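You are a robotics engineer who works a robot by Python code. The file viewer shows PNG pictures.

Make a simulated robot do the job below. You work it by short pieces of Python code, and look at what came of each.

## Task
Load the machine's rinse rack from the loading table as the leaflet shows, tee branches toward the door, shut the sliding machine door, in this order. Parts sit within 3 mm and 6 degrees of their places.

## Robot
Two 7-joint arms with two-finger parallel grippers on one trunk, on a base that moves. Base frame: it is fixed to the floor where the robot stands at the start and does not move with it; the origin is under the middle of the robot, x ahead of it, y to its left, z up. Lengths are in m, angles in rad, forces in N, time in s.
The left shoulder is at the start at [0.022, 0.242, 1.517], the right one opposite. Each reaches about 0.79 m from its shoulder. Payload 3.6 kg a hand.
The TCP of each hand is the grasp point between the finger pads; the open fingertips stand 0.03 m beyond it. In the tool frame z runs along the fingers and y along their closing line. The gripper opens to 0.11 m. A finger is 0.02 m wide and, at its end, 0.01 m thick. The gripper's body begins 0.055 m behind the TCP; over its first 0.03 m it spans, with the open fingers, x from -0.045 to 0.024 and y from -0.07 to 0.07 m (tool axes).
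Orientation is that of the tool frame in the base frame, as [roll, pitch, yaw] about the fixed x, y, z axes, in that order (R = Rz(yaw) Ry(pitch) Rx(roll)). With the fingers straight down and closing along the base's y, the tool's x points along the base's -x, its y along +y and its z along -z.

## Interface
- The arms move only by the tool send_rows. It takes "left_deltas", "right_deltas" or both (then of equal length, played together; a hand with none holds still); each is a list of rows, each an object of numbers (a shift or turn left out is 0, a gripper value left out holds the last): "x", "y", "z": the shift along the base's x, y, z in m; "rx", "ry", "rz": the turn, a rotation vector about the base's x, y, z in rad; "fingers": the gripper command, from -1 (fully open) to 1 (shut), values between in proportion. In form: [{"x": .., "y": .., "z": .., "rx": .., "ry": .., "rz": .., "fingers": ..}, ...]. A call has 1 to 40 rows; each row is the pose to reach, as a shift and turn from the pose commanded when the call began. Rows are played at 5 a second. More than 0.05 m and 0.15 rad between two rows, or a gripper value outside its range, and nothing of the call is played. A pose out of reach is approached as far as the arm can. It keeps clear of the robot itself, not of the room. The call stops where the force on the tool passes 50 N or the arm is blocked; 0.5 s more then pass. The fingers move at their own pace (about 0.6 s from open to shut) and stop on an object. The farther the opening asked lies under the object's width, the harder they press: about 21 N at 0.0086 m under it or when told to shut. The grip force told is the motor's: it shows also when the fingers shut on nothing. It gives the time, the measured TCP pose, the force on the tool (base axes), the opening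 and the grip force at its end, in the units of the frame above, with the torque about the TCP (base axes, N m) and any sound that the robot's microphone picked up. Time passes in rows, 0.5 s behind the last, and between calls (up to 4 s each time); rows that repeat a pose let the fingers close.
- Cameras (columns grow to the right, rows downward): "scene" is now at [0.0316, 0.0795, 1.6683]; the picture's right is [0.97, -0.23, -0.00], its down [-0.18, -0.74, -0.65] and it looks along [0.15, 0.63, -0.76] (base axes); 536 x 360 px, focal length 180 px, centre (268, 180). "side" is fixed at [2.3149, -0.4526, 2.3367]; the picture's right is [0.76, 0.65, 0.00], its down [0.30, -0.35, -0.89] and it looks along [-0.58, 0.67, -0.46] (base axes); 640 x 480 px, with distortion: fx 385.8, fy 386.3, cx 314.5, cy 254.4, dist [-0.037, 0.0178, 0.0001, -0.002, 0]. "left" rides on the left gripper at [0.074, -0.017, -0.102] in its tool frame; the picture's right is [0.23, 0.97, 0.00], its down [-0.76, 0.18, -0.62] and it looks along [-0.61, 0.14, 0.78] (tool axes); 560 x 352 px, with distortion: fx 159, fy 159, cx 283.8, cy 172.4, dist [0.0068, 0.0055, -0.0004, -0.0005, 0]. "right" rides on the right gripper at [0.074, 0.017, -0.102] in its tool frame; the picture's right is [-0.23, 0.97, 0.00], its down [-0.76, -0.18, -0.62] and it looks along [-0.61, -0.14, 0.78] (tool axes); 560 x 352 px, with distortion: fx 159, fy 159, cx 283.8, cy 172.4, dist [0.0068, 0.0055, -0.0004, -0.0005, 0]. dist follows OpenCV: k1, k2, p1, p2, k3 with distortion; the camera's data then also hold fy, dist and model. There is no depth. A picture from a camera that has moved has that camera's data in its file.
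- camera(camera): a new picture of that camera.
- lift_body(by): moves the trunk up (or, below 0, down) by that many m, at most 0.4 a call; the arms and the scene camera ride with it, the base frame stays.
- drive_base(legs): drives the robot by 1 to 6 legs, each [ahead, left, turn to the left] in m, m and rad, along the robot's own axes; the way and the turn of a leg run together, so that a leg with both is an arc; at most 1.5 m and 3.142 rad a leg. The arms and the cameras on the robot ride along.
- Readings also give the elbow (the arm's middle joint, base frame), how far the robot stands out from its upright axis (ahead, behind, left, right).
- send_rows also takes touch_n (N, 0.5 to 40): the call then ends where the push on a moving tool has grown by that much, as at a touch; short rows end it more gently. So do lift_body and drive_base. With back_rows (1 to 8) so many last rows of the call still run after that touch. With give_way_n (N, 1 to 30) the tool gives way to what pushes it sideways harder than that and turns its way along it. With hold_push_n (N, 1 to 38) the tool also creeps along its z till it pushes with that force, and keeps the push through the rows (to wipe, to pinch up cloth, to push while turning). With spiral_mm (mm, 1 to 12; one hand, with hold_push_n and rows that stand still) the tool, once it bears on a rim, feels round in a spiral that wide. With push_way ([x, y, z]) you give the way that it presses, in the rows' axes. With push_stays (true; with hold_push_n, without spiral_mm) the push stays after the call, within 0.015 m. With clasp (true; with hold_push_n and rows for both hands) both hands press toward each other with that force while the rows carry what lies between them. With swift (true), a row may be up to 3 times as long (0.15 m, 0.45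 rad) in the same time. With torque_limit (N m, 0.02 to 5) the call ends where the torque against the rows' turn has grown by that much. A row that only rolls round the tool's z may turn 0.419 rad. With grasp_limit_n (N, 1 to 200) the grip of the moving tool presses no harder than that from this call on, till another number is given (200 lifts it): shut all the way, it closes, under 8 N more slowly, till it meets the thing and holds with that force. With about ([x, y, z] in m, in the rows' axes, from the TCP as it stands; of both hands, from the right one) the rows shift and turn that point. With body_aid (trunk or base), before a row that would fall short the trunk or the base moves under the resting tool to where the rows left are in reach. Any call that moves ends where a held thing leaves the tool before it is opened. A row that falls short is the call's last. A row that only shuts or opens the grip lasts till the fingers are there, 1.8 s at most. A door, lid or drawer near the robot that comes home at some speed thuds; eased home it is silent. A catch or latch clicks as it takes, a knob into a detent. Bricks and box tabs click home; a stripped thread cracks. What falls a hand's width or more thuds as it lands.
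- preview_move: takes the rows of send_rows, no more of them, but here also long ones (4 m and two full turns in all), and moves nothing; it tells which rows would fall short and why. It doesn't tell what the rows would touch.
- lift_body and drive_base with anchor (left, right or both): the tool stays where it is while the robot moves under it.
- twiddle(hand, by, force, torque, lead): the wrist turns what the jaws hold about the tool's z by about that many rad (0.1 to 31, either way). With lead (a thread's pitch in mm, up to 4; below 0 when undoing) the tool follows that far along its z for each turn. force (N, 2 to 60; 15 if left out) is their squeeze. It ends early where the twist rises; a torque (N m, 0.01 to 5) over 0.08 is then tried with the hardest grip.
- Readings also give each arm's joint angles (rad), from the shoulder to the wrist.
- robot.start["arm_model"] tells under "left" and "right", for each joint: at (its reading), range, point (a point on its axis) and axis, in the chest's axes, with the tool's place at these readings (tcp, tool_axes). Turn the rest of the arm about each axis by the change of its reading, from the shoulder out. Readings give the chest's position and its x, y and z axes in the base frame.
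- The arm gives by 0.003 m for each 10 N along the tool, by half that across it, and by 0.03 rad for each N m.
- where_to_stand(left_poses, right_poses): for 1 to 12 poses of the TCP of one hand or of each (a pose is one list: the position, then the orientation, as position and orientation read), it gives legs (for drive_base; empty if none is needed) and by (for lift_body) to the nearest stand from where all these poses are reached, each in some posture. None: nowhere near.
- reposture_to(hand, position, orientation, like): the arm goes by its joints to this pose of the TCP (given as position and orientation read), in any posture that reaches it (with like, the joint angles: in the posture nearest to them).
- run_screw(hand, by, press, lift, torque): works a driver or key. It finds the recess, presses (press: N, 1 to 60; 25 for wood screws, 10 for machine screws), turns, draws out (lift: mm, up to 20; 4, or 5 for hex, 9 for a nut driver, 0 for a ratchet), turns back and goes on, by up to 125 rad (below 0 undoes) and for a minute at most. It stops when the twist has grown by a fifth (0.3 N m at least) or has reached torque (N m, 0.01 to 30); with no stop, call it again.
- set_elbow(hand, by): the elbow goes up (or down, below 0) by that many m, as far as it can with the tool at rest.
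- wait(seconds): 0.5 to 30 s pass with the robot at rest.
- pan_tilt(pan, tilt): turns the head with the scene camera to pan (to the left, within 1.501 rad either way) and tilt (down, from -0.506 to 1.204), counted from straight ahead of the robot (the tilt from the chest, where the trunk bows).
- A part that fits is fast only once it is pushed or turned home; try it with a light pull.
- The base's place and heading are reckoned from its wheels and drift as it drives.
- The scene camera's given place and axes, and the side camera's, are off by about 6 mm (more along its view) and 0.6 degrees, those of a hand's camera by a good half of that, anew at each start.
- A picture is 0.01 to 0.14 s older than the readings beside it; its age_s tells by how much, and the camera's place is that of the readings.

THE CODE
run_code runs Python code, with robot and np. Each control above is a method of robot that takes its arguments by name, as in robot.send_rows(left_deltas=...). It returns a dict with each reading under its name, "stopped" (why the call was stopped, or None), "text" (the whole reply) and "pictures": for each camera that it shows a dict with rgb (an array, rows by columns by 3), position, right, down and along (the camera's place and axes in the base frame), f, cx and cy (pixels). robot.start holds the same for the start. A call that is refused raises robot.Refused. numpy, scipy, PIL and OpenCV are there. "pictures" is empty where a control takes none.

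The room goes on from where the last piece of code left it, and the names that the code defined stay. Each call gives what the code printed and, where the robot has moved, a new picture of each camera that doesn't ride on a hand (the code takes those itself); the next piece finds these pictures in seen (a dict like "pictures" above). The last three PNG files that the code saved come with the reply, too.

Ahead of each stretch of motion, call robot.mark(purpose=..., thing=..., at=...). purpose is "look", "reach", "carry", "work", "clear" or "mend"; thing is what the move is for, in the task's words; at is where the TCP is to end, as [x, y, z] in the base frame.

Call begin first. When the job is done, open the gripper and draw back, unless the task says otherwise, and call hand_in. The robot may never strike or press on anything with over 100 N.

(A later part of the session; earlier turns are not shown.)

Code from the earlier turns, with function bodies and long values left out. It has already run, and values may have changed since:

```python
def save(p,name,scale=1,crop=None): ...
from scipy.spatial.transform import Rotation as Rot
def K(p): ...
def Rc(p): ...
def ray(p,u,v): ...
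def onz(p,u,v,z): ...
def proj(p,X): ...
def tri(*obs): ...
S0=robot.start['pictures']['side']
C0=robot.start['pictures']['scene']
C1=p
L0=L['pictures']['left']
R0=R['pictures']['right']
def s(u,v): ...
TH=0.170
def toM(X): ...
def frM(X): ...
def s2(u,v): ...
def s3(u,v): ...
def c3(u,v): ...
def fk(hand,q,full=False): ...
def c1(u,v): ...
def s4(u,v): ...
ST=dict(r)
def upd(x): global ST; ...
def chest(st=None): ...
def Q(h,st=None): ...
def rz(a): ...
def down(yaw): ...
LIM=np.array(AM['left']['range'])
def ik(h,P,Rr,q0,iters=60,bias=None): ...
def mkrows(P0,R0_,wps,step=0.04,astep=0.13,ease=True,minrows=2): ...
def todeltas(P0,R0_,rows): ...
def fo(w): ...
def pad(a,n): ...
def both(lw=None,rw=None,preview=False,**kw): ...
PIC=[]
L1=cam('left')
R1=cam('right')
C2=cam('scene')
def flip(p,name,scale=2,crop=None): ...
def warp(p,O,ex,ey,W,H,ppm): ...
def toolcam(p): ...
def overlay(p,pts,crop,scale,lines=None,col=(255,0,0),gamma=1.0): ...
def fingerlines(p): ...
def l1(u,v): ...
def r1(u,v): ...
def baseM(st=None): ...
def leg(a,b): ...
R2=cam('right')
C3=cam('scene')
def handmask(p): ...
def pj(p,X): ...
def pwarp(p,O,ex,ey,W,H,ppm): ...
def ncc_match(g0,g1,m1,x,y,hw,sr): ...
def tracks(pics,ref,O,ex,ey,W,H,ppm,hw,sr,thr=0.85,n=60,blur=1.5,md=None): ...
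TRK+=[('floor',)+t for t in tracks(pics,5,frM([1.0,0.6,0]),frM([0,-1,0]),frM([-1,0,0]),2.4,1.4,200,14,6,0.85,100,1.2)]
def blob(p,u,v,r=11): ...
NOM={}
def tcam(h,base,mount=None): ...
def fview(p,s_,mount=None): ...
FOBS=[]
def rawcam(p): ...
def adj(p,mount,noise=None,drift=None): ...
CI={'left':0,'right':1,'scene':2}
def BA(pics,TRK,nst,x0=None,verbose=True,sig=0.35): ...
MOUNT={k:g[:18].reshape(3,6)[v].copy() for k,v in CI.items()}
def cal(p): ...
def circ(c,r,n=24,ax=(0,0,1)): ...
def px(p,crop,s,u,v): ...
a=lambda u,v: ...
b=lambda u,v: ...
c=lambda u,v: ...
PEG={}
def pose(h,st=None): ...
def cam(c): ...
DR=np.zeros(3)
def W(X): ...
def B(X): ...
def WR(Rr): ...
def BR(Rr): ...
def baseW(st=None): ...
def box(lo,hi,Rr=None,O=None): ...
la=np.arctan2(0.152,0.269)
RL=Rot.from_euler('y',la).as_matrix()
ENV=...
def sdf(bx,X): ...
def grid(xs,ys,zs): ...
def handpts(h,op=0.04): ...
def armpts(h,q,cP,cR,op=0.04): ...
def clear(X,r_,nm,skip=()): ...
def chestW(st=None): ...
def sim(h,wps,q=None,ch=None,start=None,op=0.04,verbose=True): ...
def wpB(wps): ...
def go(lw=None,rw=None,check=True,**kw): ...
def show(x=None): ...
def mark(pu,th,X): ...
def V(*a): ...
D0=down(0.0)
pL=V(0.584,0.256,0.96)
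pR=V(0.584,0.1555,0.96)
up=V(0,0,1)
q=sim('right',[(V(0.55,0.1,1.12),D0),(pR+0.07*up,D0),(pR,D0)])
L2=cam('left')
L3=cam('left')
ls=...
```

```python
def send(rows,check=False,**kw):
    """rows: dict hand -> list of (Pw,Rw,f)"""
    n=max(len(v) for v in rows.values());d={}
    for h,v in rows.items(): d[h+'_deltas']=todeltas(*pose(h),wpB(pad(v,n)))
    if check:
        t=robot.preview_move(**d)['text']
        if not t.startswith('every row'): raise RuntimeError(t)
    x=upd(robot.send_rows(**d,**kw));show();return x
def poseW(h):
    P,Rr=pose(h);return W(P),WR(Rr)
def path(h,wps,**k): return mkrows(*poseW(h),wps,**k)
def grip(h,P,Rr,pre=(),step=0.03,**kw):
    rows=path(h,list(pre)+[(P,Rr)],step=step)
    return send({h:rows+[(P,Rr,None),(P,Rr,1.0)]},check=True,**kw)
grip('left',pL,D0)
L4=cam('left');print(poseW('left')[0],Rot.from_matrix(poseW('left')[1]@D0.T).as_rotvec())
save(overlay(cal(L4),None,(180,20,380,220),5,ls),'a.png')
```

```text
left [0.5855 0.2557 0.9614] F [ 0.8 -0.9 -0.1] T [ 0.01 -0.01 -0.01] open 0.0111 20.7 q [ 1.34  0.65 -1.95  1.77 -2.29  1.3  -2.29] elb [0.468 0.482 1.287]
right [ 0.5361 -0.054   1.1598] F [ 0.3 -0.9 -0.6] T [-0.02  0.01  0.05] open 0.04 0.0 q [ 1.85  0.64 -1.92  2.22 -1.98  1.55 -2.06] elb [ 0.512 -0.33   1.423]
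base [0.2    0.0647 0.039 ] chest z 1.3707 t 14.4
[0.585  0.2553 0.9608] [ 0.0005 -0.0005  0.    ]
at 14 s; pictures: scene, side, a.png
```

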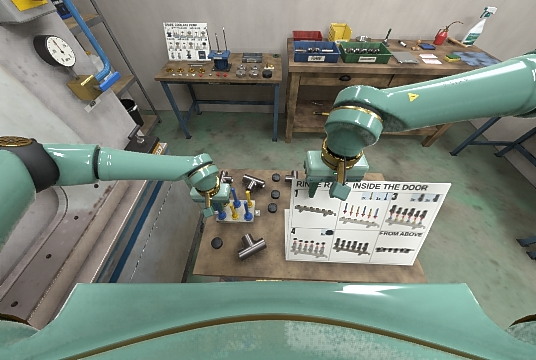

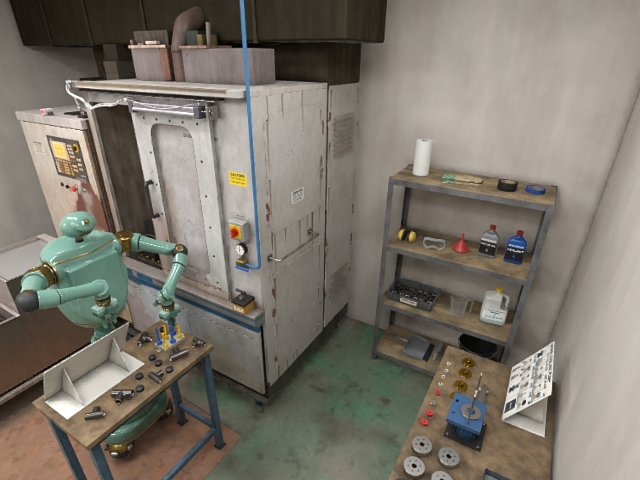

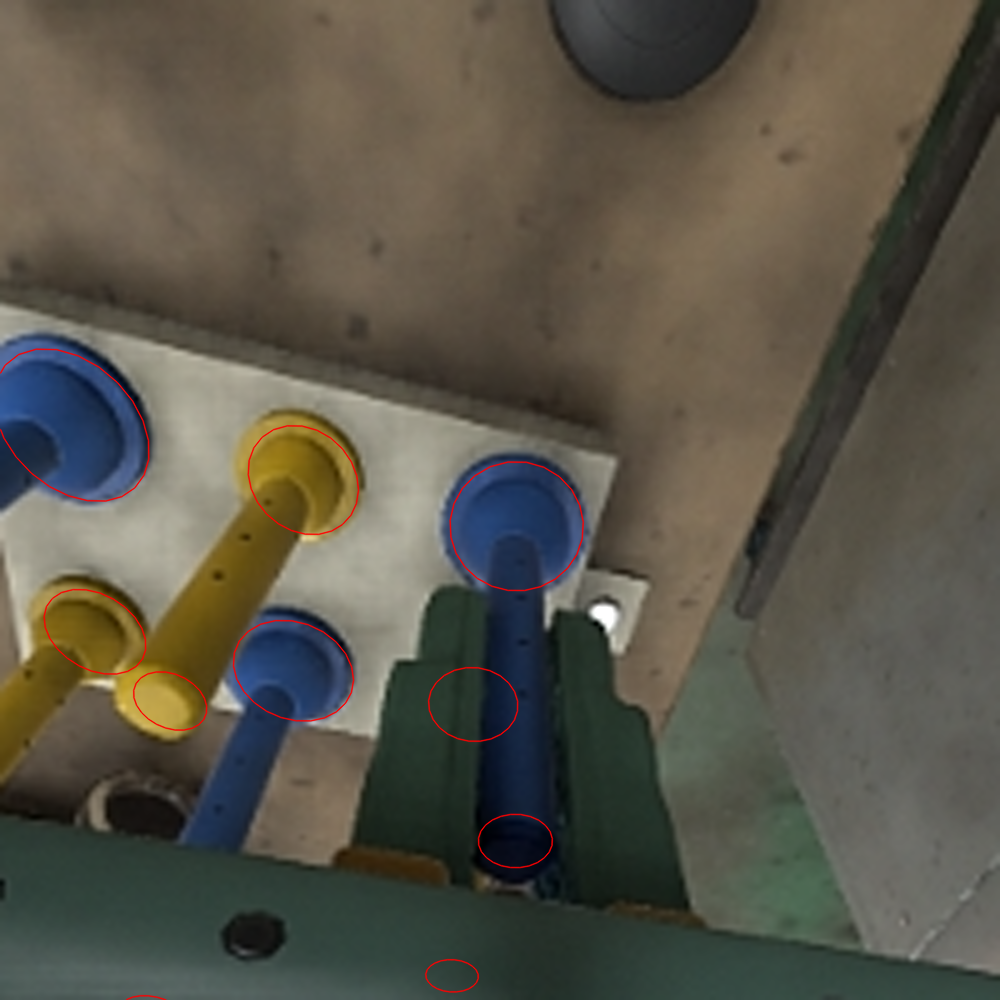

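```python
def hold(h,n): 
    P,Rr=poseW(h);return [(P,Rr,None)]*n
PL=poseW('left')[0]
lw=[(PL+0.035*up,D0),(PL+V(0.005,0.02,0.09),D0),(V(0.635,0.325,1.13),D0)]
rw=[(V(0.53,0.06,1.14),D0,fo(0.032)),(pR+V(-0.015,-0.01,0.115),D0,fo(0.032)),(pR+0.068*up,D0,fo(0.032))]
sim('left',lw);sim('right',rw)
R3=cam('right')
mark('carry','blue peg',lw[-1][0])
send({'left':path('left',lw,step=0.035),'right':hold('right',2)+path('right',rw)},check=True)
R3=cam('right');L5=cam('left')
save(np.hstack([overlay(cal(R3),None,(200,40,420,220),4,ls),overlay(cal(L5),None,(220,40,340,220),4)]),'a.png');print(poseW('right')[0])
```

```text
left rows 7 err 0.0 q [ 1.73  0.85 -1.89  1.82 -2.01  1.59 -2.7 ] limit margin 0.3 J 7 [(0.039, 'door', 'upper'), (0.089, 'table', 'hand'), (0.169, 'leaflet', 'hand')]
right rows 9 err 0.0 q [ 1.5  -0.09 -1.94  1.38 -2.02  1.42 -2.01] limit margin 0.31 J 2 [(0.036, 'leaflet', 'hand'), (0.14, 'table', 'hand'), (0.165, 'ribs', 'hand')]
left [0.635  0.3267 1.1287] F [-1.3  0.7 -0.3] T [0.02 0.05 0.02] open 0.0111 21.1 q [ 1.73  0.85 -1.9   1.82 -2.02  1.58 -2.69] elb [0.441 0.53  1.388]
right [0.5811 0.1564 1.03  ] F [0.1 0.3 0.4] T [ 0.02 -0.01  0.04] open 0.0319 0.0 q [ 1.5  -0.09 -1.95  1.4  -2.01  1.4  -1.99] elb [ 0.549 -0.11   1.323]
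base [0.2    0.0647 0.039 ] chest z 1.3707 t 16.9
[0.5817 0.1568 1.0296]
at 17 s; pictures: scene, side, a.png
```

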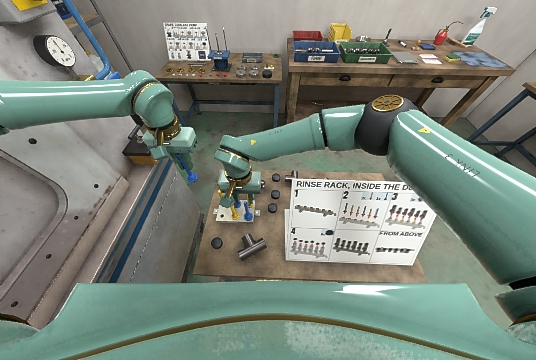

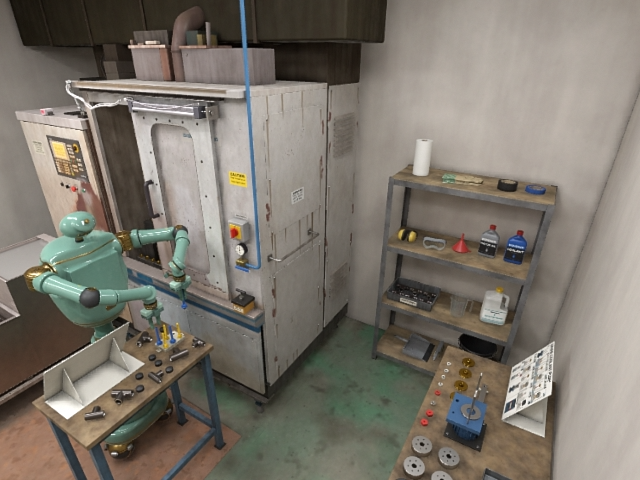

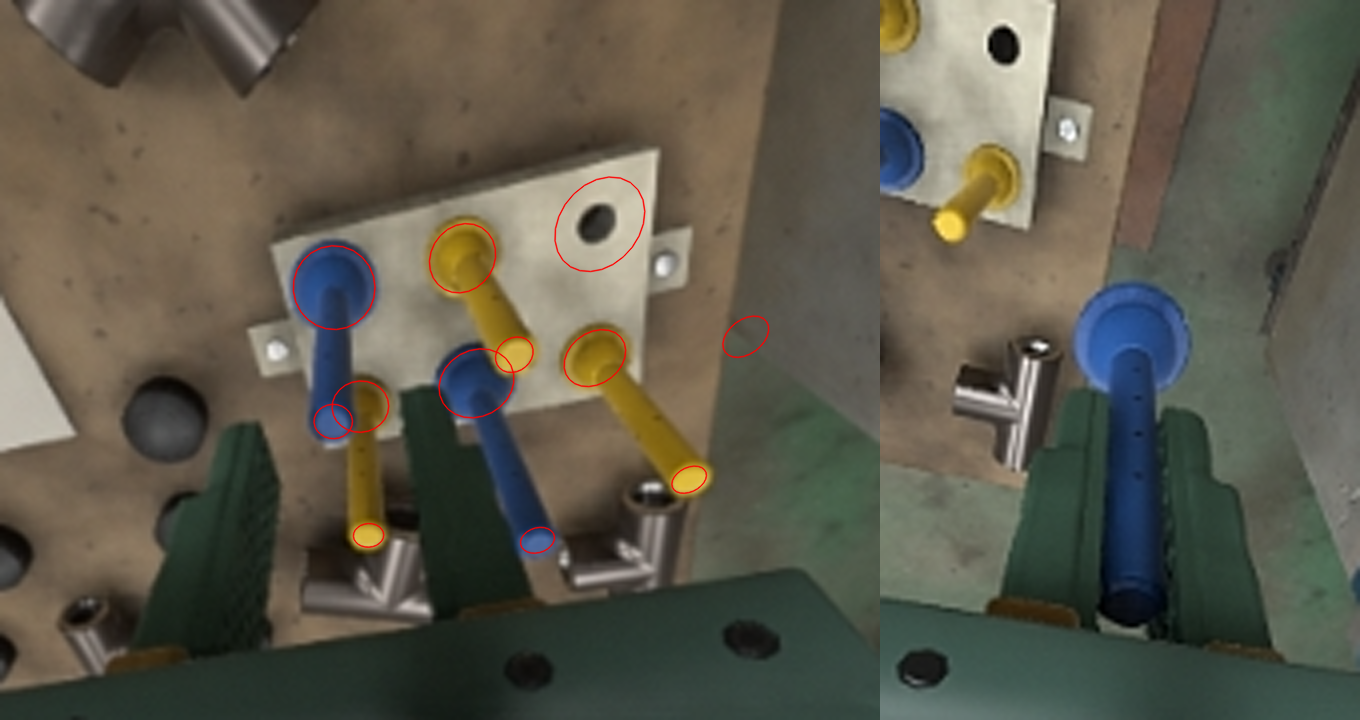

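```python
mark('reach','blue peg',pR)
grip('right',pR,D0)
R4=cam('right');print(poseW('right')[0],Rot.from_matrix(poseW('right')[1]@D0.T).as_rotvec())
def arc(a,lg,n=20):
    out=[]
    for t in np.linspace(0,1,n):
        ph=lg[2]*t;v=np.array(lg[:2])*t
        d=rz(ph/2)[:2,:2]@v*(np.sin(ph/2)/(ph/2) if abs(ph)>1e-6 else 1)
        out.append(np.r_[np.array(a[:2])+rz(a[2])[:2,:2]@d,a[2]+ph])
    return out
for k,(u_,w_) in enumerate([(0.44,0.283),(0.44,-0.40),(0.785,0.283),(0.785,-0.40)]): ENV['leg%d'%k]=box([u_-0.03,w_-0.03,0],[u_+0.03,w_+0.03,0.82])
ENV['bar0']=box([0.44,0.26,0.1],[0.785,0.31,0.35]);ENV['bar1']=box([0.44,-0.425,0.1],[0.785,-0.375,0.35]);ENV['bar2']=box([0.76,-0.4,0.1],[0.81,0.283,0.35])
ENV['tank']=box([-1.8,-0.6,0],[-0.82,0.7,1.0]);ENV['bench1']=box([1.68,-1.9,0],[2.3,1.1,0.95]);ENV['bench2']=box([-1,-2.4,0],[1.8,-1.75,0.95])
BODY=np.array([[0.2,y,0.15] for y in (-0.14,-0.07,0,0.07,0.14)]+[[x,s*y,0.15] for s in (1,-1) for x,y in ((0.17,0.21),(0.135,0.255),(0.05,0.26),(-0.1,0.22),(-0.2,0.17),(-0.27,0.08))]+[[-0.3,0,0.15]])
def bodypts(b,zc):
    X=np.vstack([BODY,[[0,0,z] for z in (0.5,0.7,0.8)],[[0,0,0.9]],[[x,y,zc+z] for x in (0.03,-0.03) for y in (-0.1,0,0.1) for z in (-0.1,-0.2,-0.27)]]);r_=np.r_[np.zeros(len(BODY)),0.16,0.14,0.12,0.1,np.full(18,0.13)]
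    return X@rz(b[2]).T+np.r_[b[:2],0],r_,['base']*len(BODY)+['column']*4+['chest']*18
def simdrive(pts,qs=None,a=None,zc=None,verbose=True):
    a=baseW() if a is None else np.array(a);qs=qs or {h:Q(h) for h in ('left','right')};zc=zc or ST['chest position'][2];worst={};legs=[]
    for b in pts:
        lg=leg(a,b);legs.append(lg)
        for s_ in arc(a,lg,25):
            cP=np.r_[s_[:2],zc];cR=rz(s_[2])
            for nm,pt in [(h,armpts(h,qs[h],cP,cR)) for h in qs]+[('body',bodypts(s_,zc))]:
                for d,k,n in clear(*pt):
                    if (k,nm) not in worst or d<worst[k,nm][0]: worst[k,nm]=(d,k,nm,n,tuple(np.round(s_,2).tolist()))
        a=np.array(b)
    w=sorted(worst.values())
    if verbose:
        for x in w[:5]: print('  ',x)
    return legs if verbose else w
def rob(x,y,z,b=None):
    b=baseW() if b is None else b;return rz(b[2])@V(x,y,0)+V(b[0],b[1],z)
hd=baseW()[2];PR=poseW('right')[0]
lw=[(V(0.58,0.27,1.15),down(hd)),(rob(0.31,0.14,1.16),down(hd))];rw=[(PR+0.035*up,D0),(PR+V(-0.01,-0.01,0.1),D0),(V(0.52,0.06,1.15),down(hd)),(rob(0.29,-0.10,1.16),down(hd))]
ql=sim('left',lw);qr=sim('right',rw)
simdrive([(-0.08,-0.02,0.4),(-0.2,0.12,np.pi/2)],{'left':ql,'right':qr})
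```

```text
left [0.635  0.3269 1.1286] F [-0.8 -0.3 -0.4] T [0.   0.02 0.  ] open 0.0111 20.8 q [ 1.73  0.85 -1.9   1.82 -2.02  1.58 -2.69] elb [0.441 0.53  1.388]
right [0.5838 0.1551 0.9599] F [-0.6 -0.2 -0.5] T [0.04 0.   0.  ] open 0.0109 21.1 q [ 1.35 -0.13 -2.02  1.23 -2.05  1.3  -2.02] elb [ 0.532 -0.095  1.282]
base [0.2    0.0647 0.039 ] chest z 1.3707 t 18.6
[0.5846 0.1548 0.9583] [ 0.0005  0.0001 -0.0034]
left rows 6 err 0.0 q [ 1.75  0.72 -1.79  2.32 -2.09  1.69 -2.07] limit margin 0.2 J 4 [(0.04, 'door', 'upper'), (0.162, 'leaflet', 'hand'), (0.171, 'handle', 'upper')]
right rows 10 err 0.0 q [ 1.86  0.53 -1.89  2.32 -1.98  1.53 -1.84] limit margin 0.2 J 4 [(0.046, 'leaflet', 'hand'), (0.089, 'table', 'hand'), (0.161, 'ribs', 'hand')]
   (-0.004, 'handle', 'left', 'upper', (0.01, 0.02, 0.28))
   (0.044, 'leg0', 'body', 'base', (0.2, 0.06, 0.04))
   (0.056, 'door', 'left', 'upper', (0.1, 0.05, 0.16))
   (0.066, 'bar0', 'body', 'base', (0.2, 0.06, 0.04))
   (0.066, 'table', 'body', 'column', (0.2, 0.06, 0.04))
at 19 s; pictures: scene, side
```

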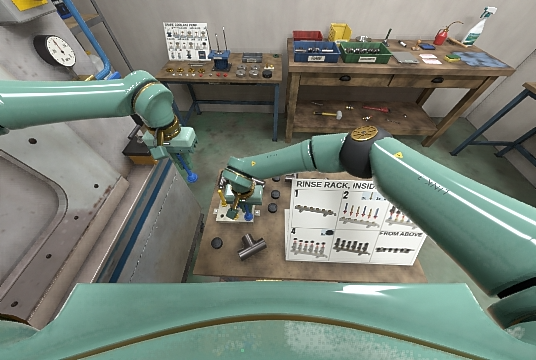

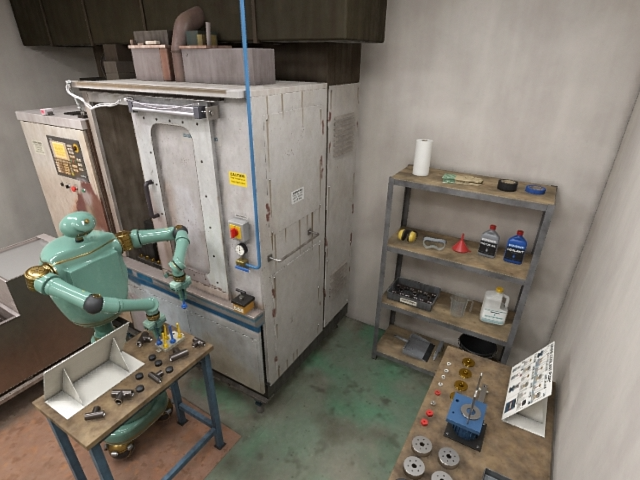

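```python
def onplane(p,u,v,n,d):
    o,dd=ray(p,u,v);o=W(o);dd=WR(np.eye(3))@dd;n=np.array(n,float);return o+dd*(d-n@o)/(n@dd)
print('handle bottom mount',onplane(*s(628,622),(0,1,0),0.63),'top',onplane(*s(603,487),(0,1,0),0.63),'bar',onplane(*s(583,505),(1,0,0),0.126),onplane(*s(608,620),(1,0,0),0.126))
print('door edge',onplane(*s(573,470),(0,1,0),0.63),onplane(*s(645,800),(0,1,0),0.63),onplane(cal(C0),543/3,150/3,(0,1,0),0.63),onplane(cal(C0),497/3,5/3,(0,1,0),0.63))
def plandrive(goal,qs=None,a=None,zc=None,cands=None,want=0.06):
    a=baseW() if a is None else np.array(a);best=[]
    for m in cands:
        w=simdrive([m,goal] if m is not None else [goal],qs,a,zc,verbose=False)
        w=[x for x in w if x[2]!='body' or x[0]<0.035]
        ln=(np.linalg.norm(np.array(m[:2])-a[:2])+np.linalg.norm(np.array(m[:2])-goal[:2])) if m is not None else 0
        best.append((-min(w[0][0],want)*20+ln,m,w[0]))
    best.sort(key=lambda x:x[0])
    for b_ in best[:4]: print(b_)
    return best[0][1]
import itertools,time
t0=time.time()
m=plandrive((-0.2,0.12,np.pi/2),{'left':ql,'right':qr},cands=list(itertools.product((-0.15,-0.05,0.05),(0.0,-0.05,-0.1),(0.05,0.25,0.5,0.8))));print(time.time()-t0)
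```

```text
handle bottom mount [0.1189 0.63   1.3975] top [0.1237 0.63   1.6246] bar [0.126  0.5873 1.6077] [0.126  0.5896 1.4165]
door edge [0.0565 0.63   1.6418] [0.066 0.63  1.053] [0.0564 0.63   1.5451] [0.0551 0.63   1.6281]
(np.float64(-0.6544603621226565), (-0.15, -0.05, 0.05), (0.067, 'door', 'left', 'upper', (0.2, 0.06, 0.04)))
(np.float64(-0.6343346178150113), (-0.05, -0.1, 0.25), (0.067, 'door', 'left', 'upper', (0.2, 0.06, 0.04)))
(np.float64(-0.5943346178150115), (-0.05, -0.1, 0.05), (0.058, 'handle', 'left', 'upper', (-0.05, -0.04, 0.37)))
(np.float64(-0.5875526859624008), (-0.15, -0.1, 0.05), (0.067, 'door', 'left', 'upper', (0.2, 0.06, 0.04)))
10.903432607650757
at 19 s; pictures: none, as the robot has not moved
```

```python
ENV['handle']=box([0.11,0.572,1.38],[0.14,0.63,1.64])
mark('carry','blue pegs',rw[-1][0])
rr_=path('right',rw,step=0.04);ll_=path('left',lw,minrows=6)
send({'right':rr_,'left':hold('left',len(rr_)-len(ll_))+ll_},check=True)
def drive(pts,purpose,thing,h='left',**kw):
    legs=simdrive(pts);b0=baseW();b1=np.array(pts[-1]);P=poseW(h)[0]
    mark(purpose,thing,rz(b1[2]-b0[2])@(P-np.r_[b0[:2],0])+np.r_[b1[:2],0])
    w=simdrive(pts,verbose=False)
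    if w[0][0]<0.02: raise RuntimeError('too close')
    upd(robot.drive_base(legs=legs,**kw));show()
drive([(-0.15,-0.05,0.15),(-0.2,0.12,np.pi/2)],'carry','blue pegs')
L6=cam('left');R6=cam('right');C6=cam('scene')
save(overlay(L6,None,(0,0,560,352),2.5,gamma=0.7),'a.png');save(overlay(R6,None,(0,0,560,352),2.5,gamma=0.7),'b.png');save(overlay(C6,None,(0,0,536,360),3,gamma=0.7),'c.png')
```

```text
left [0.5064 0.2148 1.1606] F [-0.1  0.5  0.8] T [ 0.03 -0.01 -0.01] open 0.0111 21.1 q [ 1.74  0.71 -1.79  2.31 -2.09  1.68 -2.06] elb [0.471 0.497 1.396]
right [ 0.494  -0.0251  1.1613] F [ 0.9  0.  -0.2] T [ 0.    0.01 -0.01] open 0.0109 21.3 q [ 1.83  0.54 -1.88  2.32 -2.    1.55 -1.85] elb [ 0.525 -0.302  1.423]
base [0.2    0.0647 0.039 ] chest z 1.3721 t 21.1
   (0.044, 'leg0', 'body', 'base', (0.2, 0.06, 0.04))
   (0.066, 'bar0', 'body', 'base', (0.2, 0.06, 0.04))
   (0.066, 'table', 'body', 'column', (0.2, 0.06, 0.04))
   (0.07, 'door', 'left', 'upper', (0.2, 0.06, 0.04))
   (0.076, 'handle', 'left', 'upper', (-0.05, -0.01, 0.12))
left [-0.3288  0.4367  1.1615] F [ 0.2 -0.5  0.5] T [-0.01 -0.02  0.02] open 0.0111 20.8 q [ 1.74  0.71 -1.79  2.31 -2.1   1.68 -2.06] elb [-0.616  0.423  1.396]
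right [-0.0905  0.4091  1.1606] F [-0.1  0.2 -1.3] T [-0.01 -0.02  0.01] open 0.0109 21.0 q [ 1.83  0.54 -1.88  2.32 -2.    1.55 -1.85] elb [0.186 0.417 1.425]
base [-0.2019  0.1203  1.54  ] chest z 1.3718 t 27.0
at 27 s; pictures: scene, side, a.png, b.png, c.png
```

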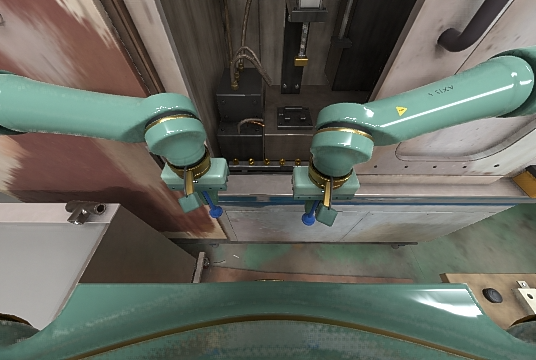

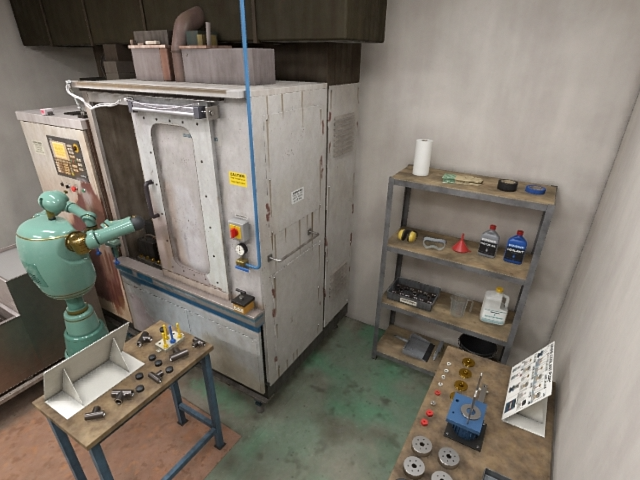

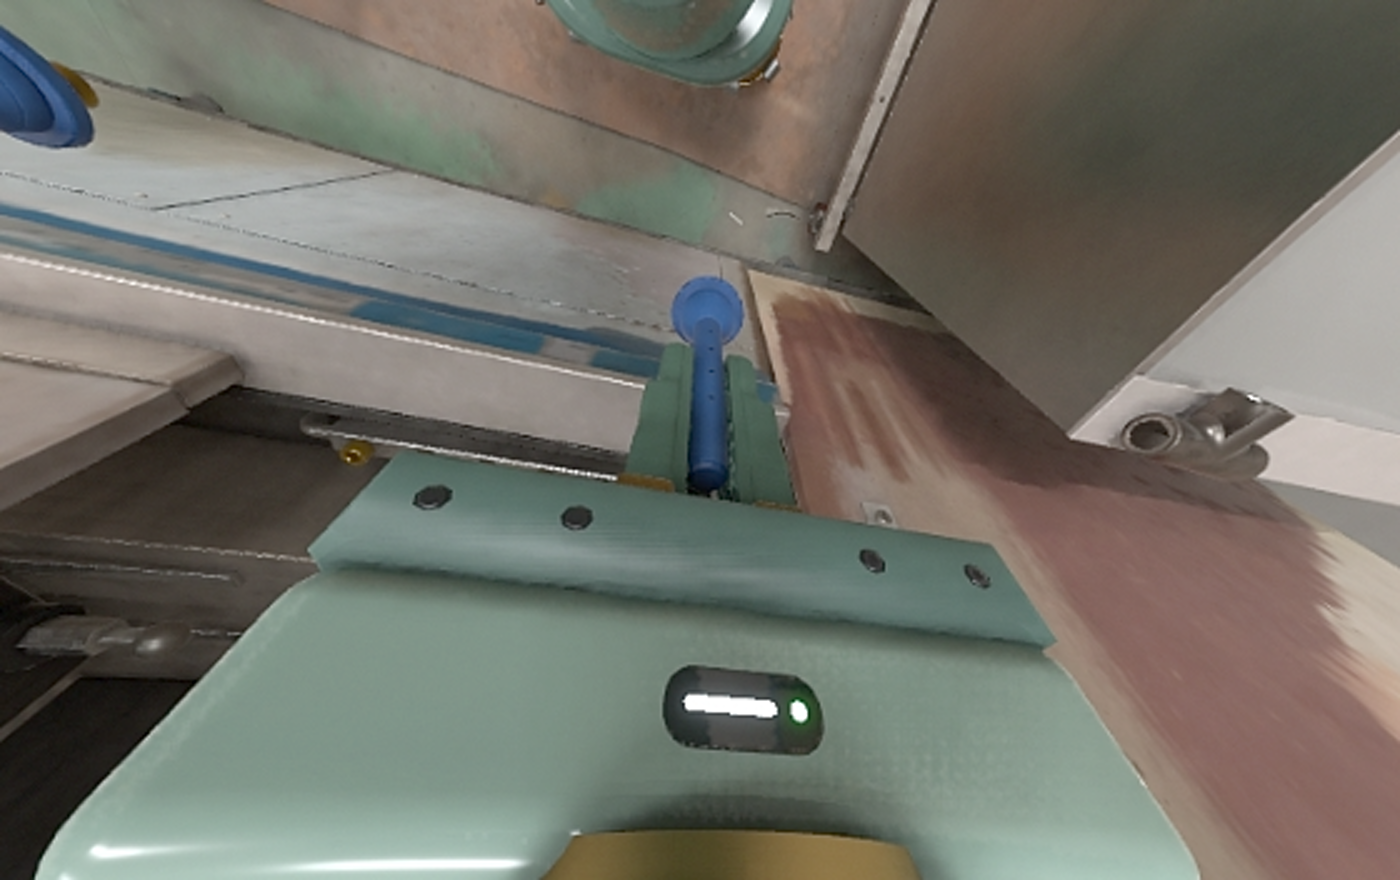

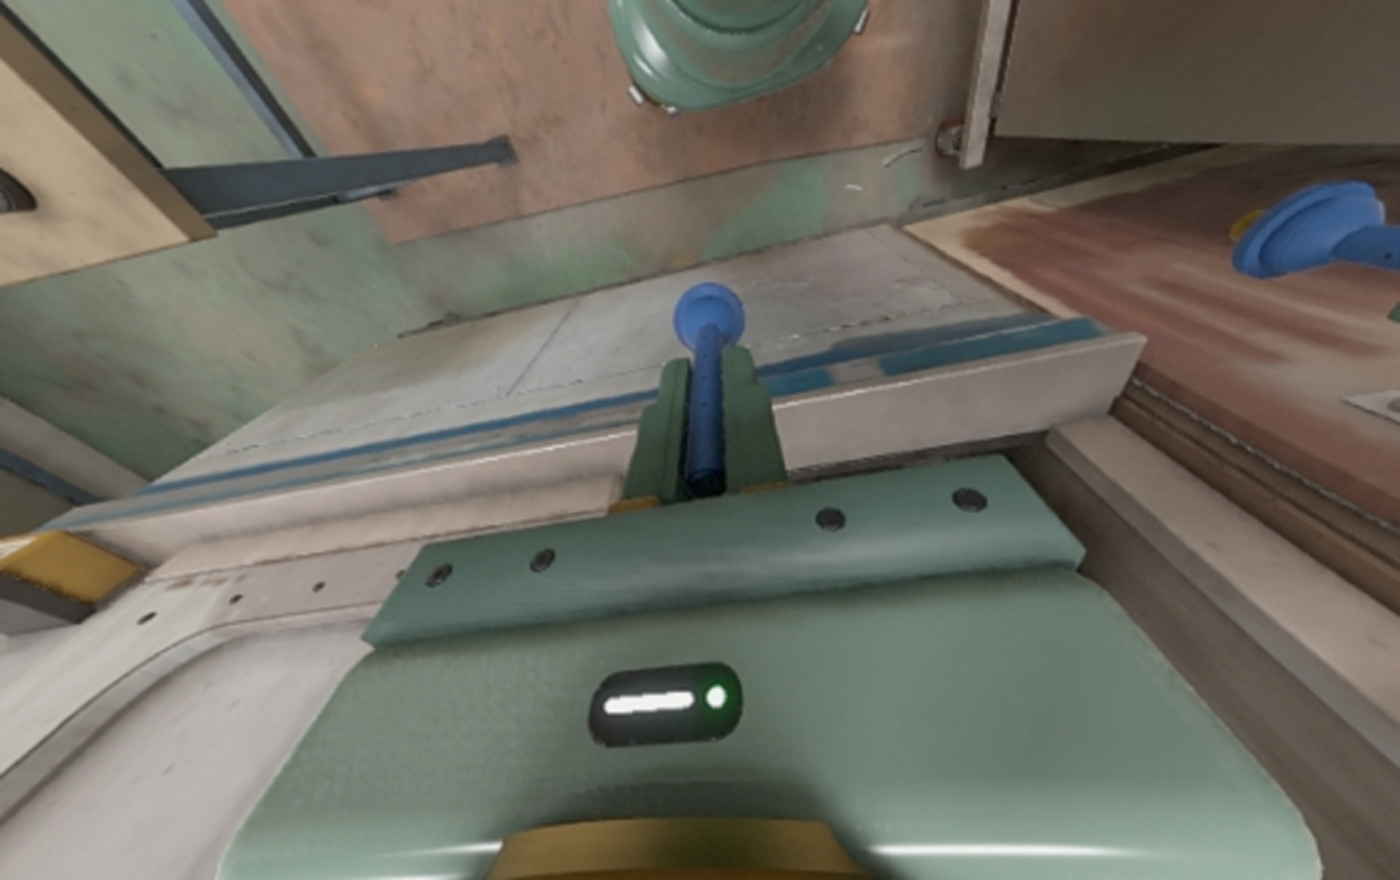

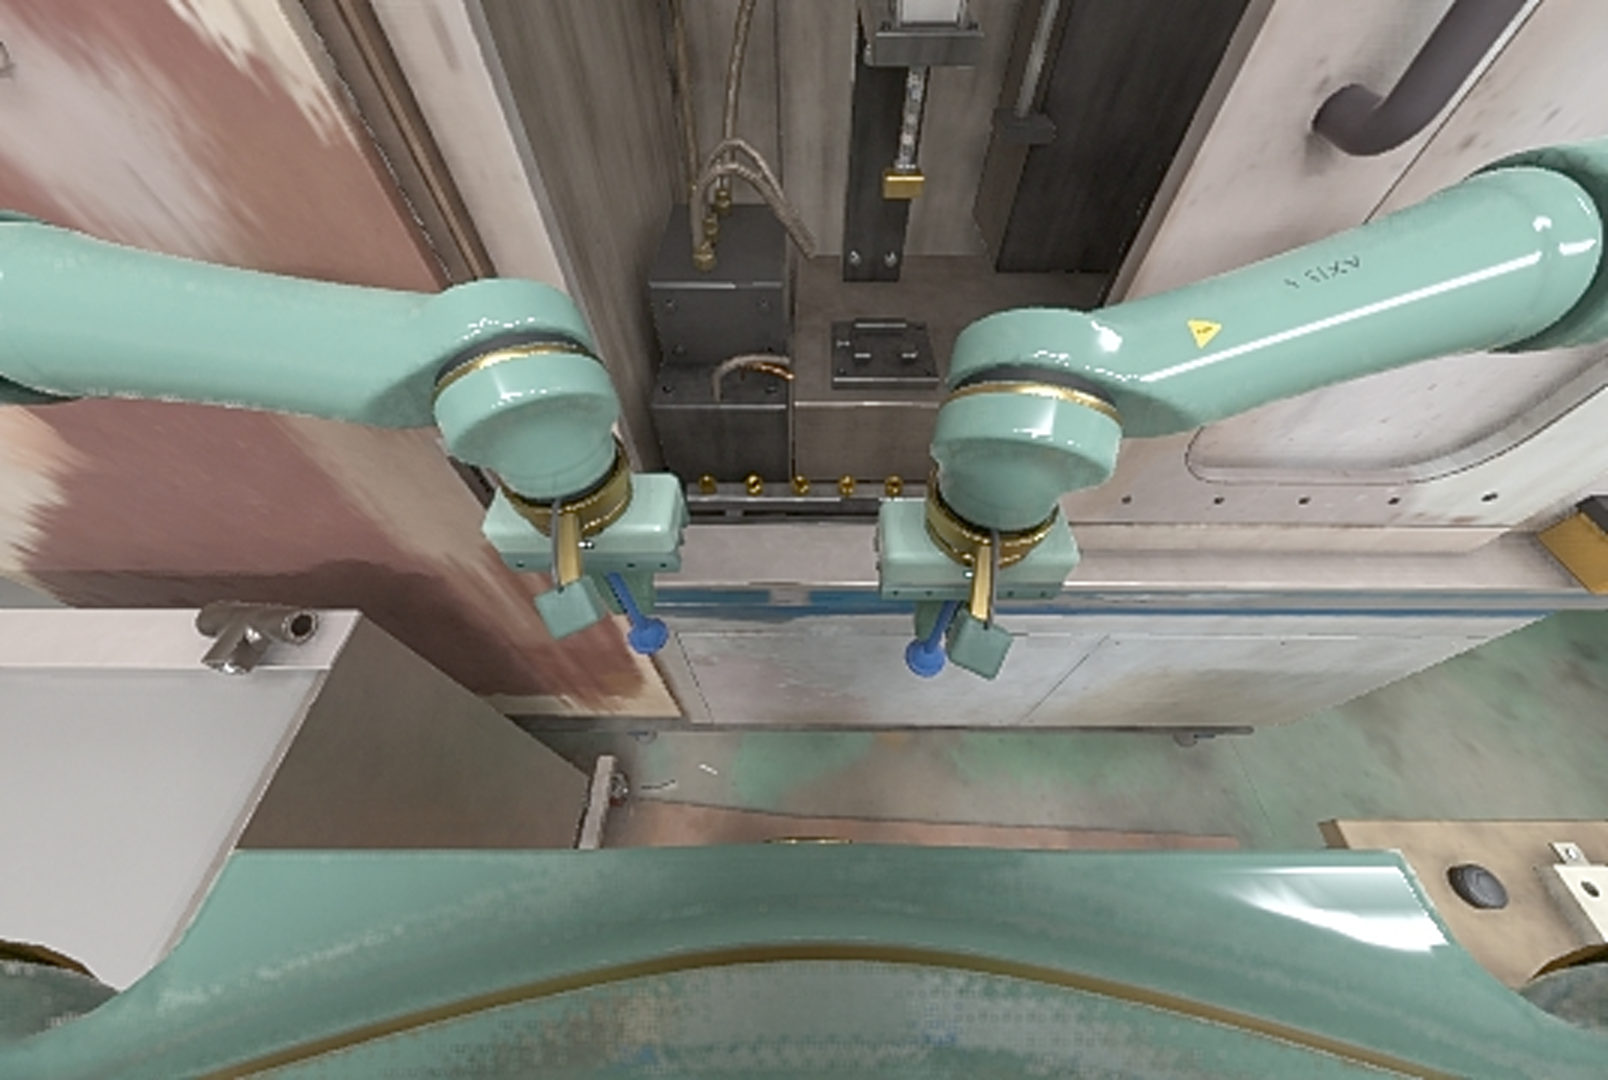

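```python
for p in (L6,R6,C6): p['stn']=2
for p in (L3,L4,L5,R3,R4): p['stn']=1
pics=[L0,R0,C0,C1,L1,R1,C2,L2,R2,C3,L6,R6,C6,L3,L4,L5,R3,R4]
TRK2=[]
TRK2+=[('door',)+t for t in tracks([C6,C1,C3,R0,R6,L0,L2,L1],0,frM([0.05,0.631,1.25]),frM([1,0,0]),[0,0,-1],0.7,0.35,700,10,18,0.8,25,1.2)]
TRK2+=[('floor',)+t for t in tracks([R6,C6,L6,L1,R1,L0,R0,C1,L5],0,frM([-0.9,0.75,0]),frM([1,0,0]),frM([0,-1,0]),2.0,1.2,200,14,8,0.85,80,1.2)]
TRK2+=[('floor',)+t for t in tracks([L6,C6,R6,L1,R1,L0,R0],0,frM([-0.9,0.75,0]),frM([1,0,0]),frM([0,-1,0]),2.0,1.2,200,14,8,0.85,60,1.2)]
TRK2+=[('table',)+t for t in tracks([L3,L2,R2,L4,L5,R3,R4,L1,R1,C3],0,frM([0.85,0.35,0.858]),frM([0,-1,0]),frM([-1,0,0]),0.5,0.5,1200,16,8,0.85,120,1.5)]
TRK2+=[('mach',)+t for t in tracks([C6,L6,R6,L0,L1],0,frM([-0.6,0.60,0.92]),frM([1,0,0]),[0,0,-1],1.2,0.3,500,14,12,0.85,25,1.2)]
idx={id(p):k for k,p in enumerate(pics)}
print(len(TRK2),np.bincount([idx[id(p)] for t in TRK2 for p,_ in t[2]]))
g,X,cs,e,oj=BA(pics,TRK+TRK2,3)
```

```text
130 [14  3  0  3 15  4  0 62  4 21 36 45 37 81 52 30 25 19]
Traceback (most recent call last):
  File "code26", line 13, in <module>
    g,X,cs,e,oj=BA(pics,TRK+TRK2,3)
                ~~^^^^^^^^^^^^^^^^^
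  File "code17", line 51, in BA
    cs=cams(g);r0=res_o(cs,X);e=np.linalg.norm(r0,axis=1);c_=max(0.6,4*0.6**it);w=1/np.sqrt(1+(e/c_)**4)/sig
  File "code17", line 40, in cams
    return [adj(p,M[CI[p['name']]],Nz[k],D[p['stn']]) for k,p in enumerate(pics)]
                                           ~^^^^^^^
KeyError: 'stn'
at 27 s; pictures: none, as the robot has not moved
```

```python
L2['stn']=1;L2o=FOBS[2][0];pics.append(L2o)
g,X,cs,e,oj=BA(pics,TRK+TRK2,3)
```

```text
median px 0.10563928001981199 inl 0.945819397993311
mount mm/mrad
 [[ 0.6331  0.3324 -0.2777  0.7864  5.2618 -2.5242]
 [ 0.5186 -0.0782 -1.9784  4.8004 -0.406  -2.0379]
 [-0.4003  4.6654 -1.9506  3.4177  2.299   0.0079]] 
sd
 [[0.2331 0.7558 0.8811 0.9156 1.0448 1.0548]
 [0.2445 0.7581 0.8735 0.9645 1.0489 1.0785]
 [0.5244 0.9319 0.9671 0.9664 1.0159 1.0826]]
drift [[ 0.0001 -0.     -0.0001]
 [-1.2474 -0.6913  3.335 ]
 [ 5.946  -5.2304 43.5794]] grip [ -1.9183  -2.4762 -11.202   -1.0147  -0.2005   1.1671   1.953 ] noise rms [0.2078 0.2044 0.3064 0.413  0.7261 0.4301]
grip res [-0.4 -0.3  0.5 -0.6  0.5 -0.4 -1.1  1.4  0.4  1.2  0.   0.4 -0.   0.   0.4 -0.1 -1.   0.4  0.6 -0.3  0.6  0.2 -0.5  0.1 -0.3  0.4 -0.8 -0.4 -0.   0.4 -0.2
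 -0.3 -1.  -0.1 -0.6 -0.1 -0.2  0.2  1.3]
at 27 s; pictures: none, as the robot has not moved
```

```python
MOUNT={k:g[:18].reshape(3,6)[v].copy() for k,v in CI.items()}
n_=len(pics);DD=g[18+6*n_:18+6*n_+9].reshape(3,3)
def drift2DR(d,st):
    b=np.r_[st['robot x, y, heading'][:2],0];t=toM(b+np.r_[d[:2],0])-rz(d[2])@toM(b);return np.r_[t[:2],d[2]]
DRS=[np.zeros(3),drift2DR(DD[1],L2['st']),drift2DR(DD[2],L6['st'])]
for k,p in enumerate(pics): p['DR']=DRS[p['stn']]
DR=DRS[2].copy();print(DR,baseW())
PEGW={k:rz(DRS[1][2])@v+np.r_[DRS[1][:2],0] for k,v in PEG.items()}
def wc(p,dr=None):
    if p['name']=='side': c=dict(p);dr=np.zeros(3)
    else: c=adj(p,MOUNT[p['name']]);dr=p['DR'] if dr is None else dr
    Rw=rz(dr[2]-TH);c['position']=Rw@np.array(c['position'])+np.r_[dr[:2],0]
    c['right'],c['down'],c['along']=Rc(c)@Rw.T;c['world']=True
    return c
_cam=cam
def cam(c):
    p=_cam(c);p['DR']=DR.copy();return p
def pw(p,crop,s,u,v): return (wc(p),crop[0]+(u+0.5)/s-0.5,crop[1]+(v+0.5)/s-0.5)
def opl(o,n,d):
    a,b=ray(*o);n=np.array(n,float);return a+b*(d-n@a)/(n@b)
l6=lambda u,v:pw(L6,(0,0),2.5,u,v);r6=lambda u,v:pw(R6,(0,0),2.5,u,v);c6=lambda u,v:pw(C6,(0,0),3,u,v);c0=lambda u,v:pw(C0,(0,0),3,u,v)
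print('tank top corner',*tri(l6(1068,437),c6(358,609)),'inner',*tri(l6(1130,378),c6(335,668)))
print('tank foot',*tri(l6(822,250),r6(970,167),c6(605,757)))
print('tank tee',*tri(l6(1152,432),c6(300,625)))
print('socket6',tri(l6(355,452),(wc(S0),170,270))[0], opl(l6(355,452),(0,0,1),0.92))
print('sill left front',opl(r6(1145,337),(0,0,1),0.905),'post',opl(r6(1050,430),(0,0,1),0.905),opl(r6(1112,412),(0,0,1),0.905),'sill back',opl(l6(240,388),(0,0,1),0.905),opl(c6(780,522),(0,0,1),0.905),opl(c6(780,585),(0,0,1),0.905))
print('sill front by tri', *tri(r6(1145,337),(wc(S0),105+97/12,220+487/12)))
print('box top front',*tri(c6(650,282),c0(288,478)),*tri(c6(783,288),c0(418,447)))
print('brass on ram',*tri(c6(903,183),c0(492,352)),'ram bracket',*tri(c6(875,33),c0(403,267)))
print('hose fitting',*tri(c6(705,260),c0(337,443)))
for q in [(707,484),(753,485),(800,485),(847,486),(893,486)]: print(opl(c6(*q),(0,0,1),0.93))
for q,s_ in zip([(707,484),(753,485),(800,485),(847,486)],[(437,420),(505,445),(573,478),(642,502)]): print(*tri(c6(*q),(wc(S0),105+s_[0]/12,220+s_[1]/12)))
print('post edges',[opl(c6(*q),(0,1,0),0.68) for q in [(480,0),(570,270)]],[opl(c6(*q),(0,1,0),0.63) for q in [(1275,0),(1120,300)]])
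save(overlay(C6,None,(200,60,340,190),8,gamma=0.6),'a.png')
```

```text
[0.01   0.0027 0.0436] [-0.1969  0.1141  1.5836]
tank top corner [-0.6935  0.4967  0.9835] [0.0006, 0.0006] inner [-0.6758  0.4271  0.9938] [0.0026, 0.0026]
tank foot [-0.6822  0.552   0.1424] [0.0025, 0.0014, 0.003]
tank tee [-0.7185  0.4628  1.0103] [0.0009, 0.0009]
socket6 [-0.0013  0.7383  0.9101] [-0.0033  0.7429  0.92  ]
sill left front [-0.4818  0.5836  0.905 ] post [-0.4294  0.6869  0.905 ] [-0.4862  0.6739  0.905 ] sill back [0.0959 0.6897 0.905 ] [-0.2363  0.6854  0.905 ] [-0.2324  0.5809  0.905 ]
sill front by tri [-0.4656  0.5765  0.9209] [0.0036, 0.0036]
box top front [-0.3953  0.8645  1.1576] [0.0001, 0.0001] [-0.2312  0.866   1.1542] [0.0037, 0.0037]
brass on ram [-0.0899  0.9207  1.2484] [0.0012, 0.0012] ram bracket [-0.1382  0.9037  1.3819] [0.0023, 0.0023]
hose fitting [-0.3299  0.8979  1.1709] [0.0025, 0.0025]
[-0.3425  0.7341  0.93  ]
[-0.2761  0.733   0.93  ]
[-0.2084  0.7337  0.93  ]
[-0.1408  0.7326  0.93  ]
[-0.0746  0.7334  0.93  ]
[-0.3437  0.7432  0.9259] [0.0041, 0.0041]
[-0.2767  0.7437  0.925 ] [0.0047, 0.0047]
[-0.2084  0.7438  0.9221] [0.0023, 0.0023]
[-0.1397  0.7421  0.9241] [0.0031, 0.0031]
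post edges [array([-0.4028,  0.68  ,  1.437 ]), array([-0.4065,  0.68  ,  1.2684])] [array([0.0567, 0.63  , 1.4463]), array([0.0542, 0.63  , 1.273 ])]
at 27 s; pictures: a.png
```

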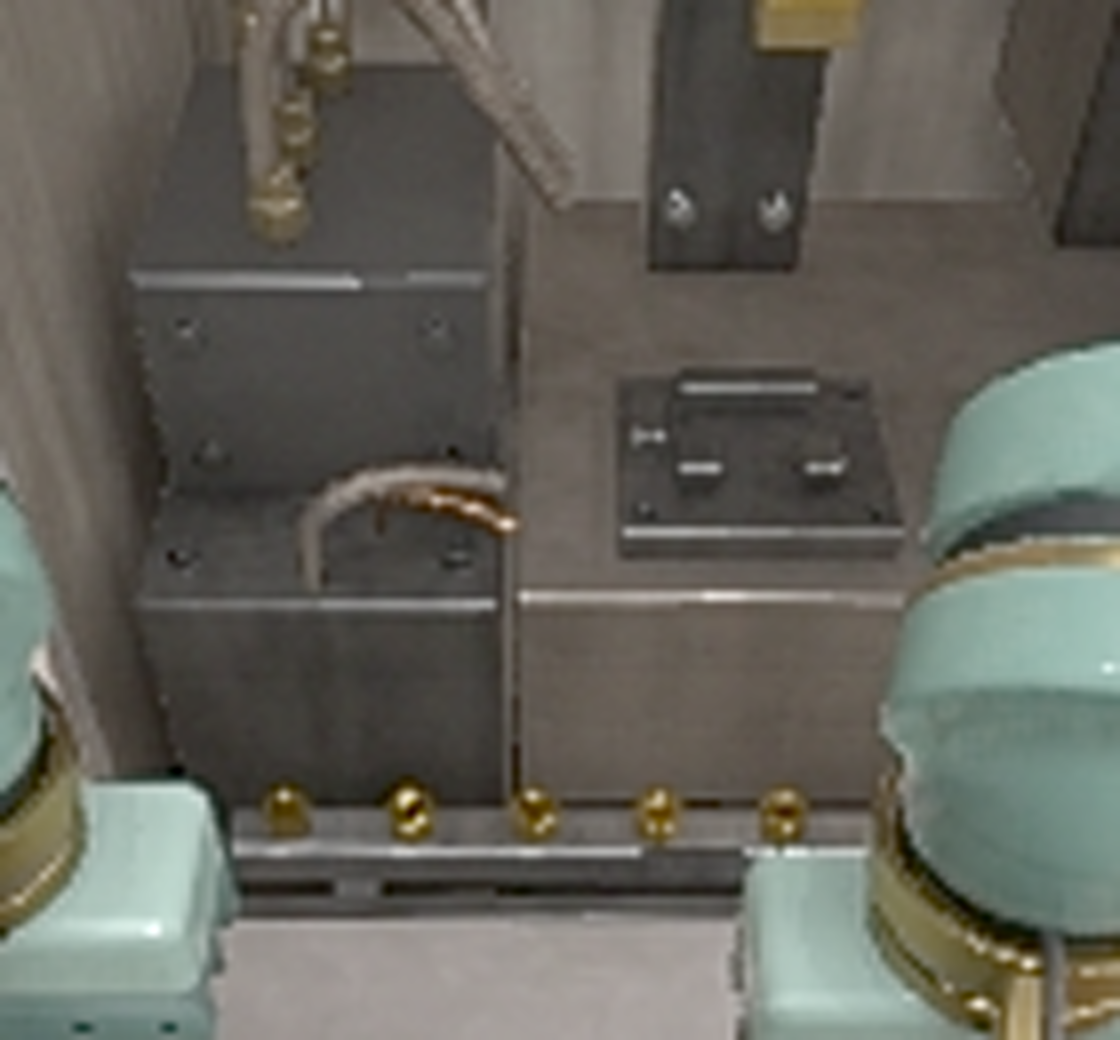

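```python
z6=lambda u,v:pw(C6,(200,60),8,u,v);z0=lambda u,v:pw(C0,(70,60),8,u,v)
bb=opl(z6(300,495),(0,1,0),0.865);print('box bottom',bb)
print('block front top',opl(z6(140,603),(0,0,1),bb[2]),opl(z6(497,603),(0,0,1),bb[2]))
print('pedestal rear screws',*tri(z6(680,205),z0(805,568)),*tri(z6(775,208),z0(892,553)))
print('column foot',*tri(z6(652,268),z0(805,622)),'pedestal rear left',*tri(z6(530,200),z0(690,573)))
print('box rear left',*tri(z6(197,68),z0(280,500)), 'box rear right',*tri(z6(497,66),z0(565,512)))
for z in (1.0,1.02,1.04): print('pedestal front',opl(z6(520,597),(0,0,1),z),'hose',opl(z6(312,588),(0,0,1),z))
save(overlay(L6,None,(0,110,200,300),6,gamma=0.6),'a.png');save(overlay(R6,None,(380,110,560,300),6,gamma=0.6),'b.png');save(overlay(C6,None,(90,0,230,190),6,gamma=0.6),'c.png')
```

```text
box bottom [-0.3349  0.865   1.0359]
block front top [-0.405   0.7773  1.0359] [-0.227   0.7794  1.0359]
pedestal rear screws [-0.1224  1.1314  1.0591] [0.0008, 0.0008] [-0.0623  1.1309  1.0572] [0.0002, 0.0002]
column foot [-0.1378  1.124   1.0216] [0.0001, 0.0001] pedestal rear left [-0.2199  1.2492  1.0058] [0.0029, 0.0029]
box rear left [-0.4573  1.315   1.077 ] [0.016, 0.016] box rear right [-0.2337  1.0895  1.1557] [0.0009, 0.0009]
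pedestal front [-0.2171  0.8271  1.    ] hose [-0.3298  0.8331  1.    ]
pedestal front [-0.2163  0.8031  1.02  ] hose [-0.3246  0.8089  1.02  ]
pedestal front [-0.2155  0.7792  1.04  ] hose [-0.3194  0.7848  1.04  ]
at 27 s; pictures: a.png, b.png, c.png
```

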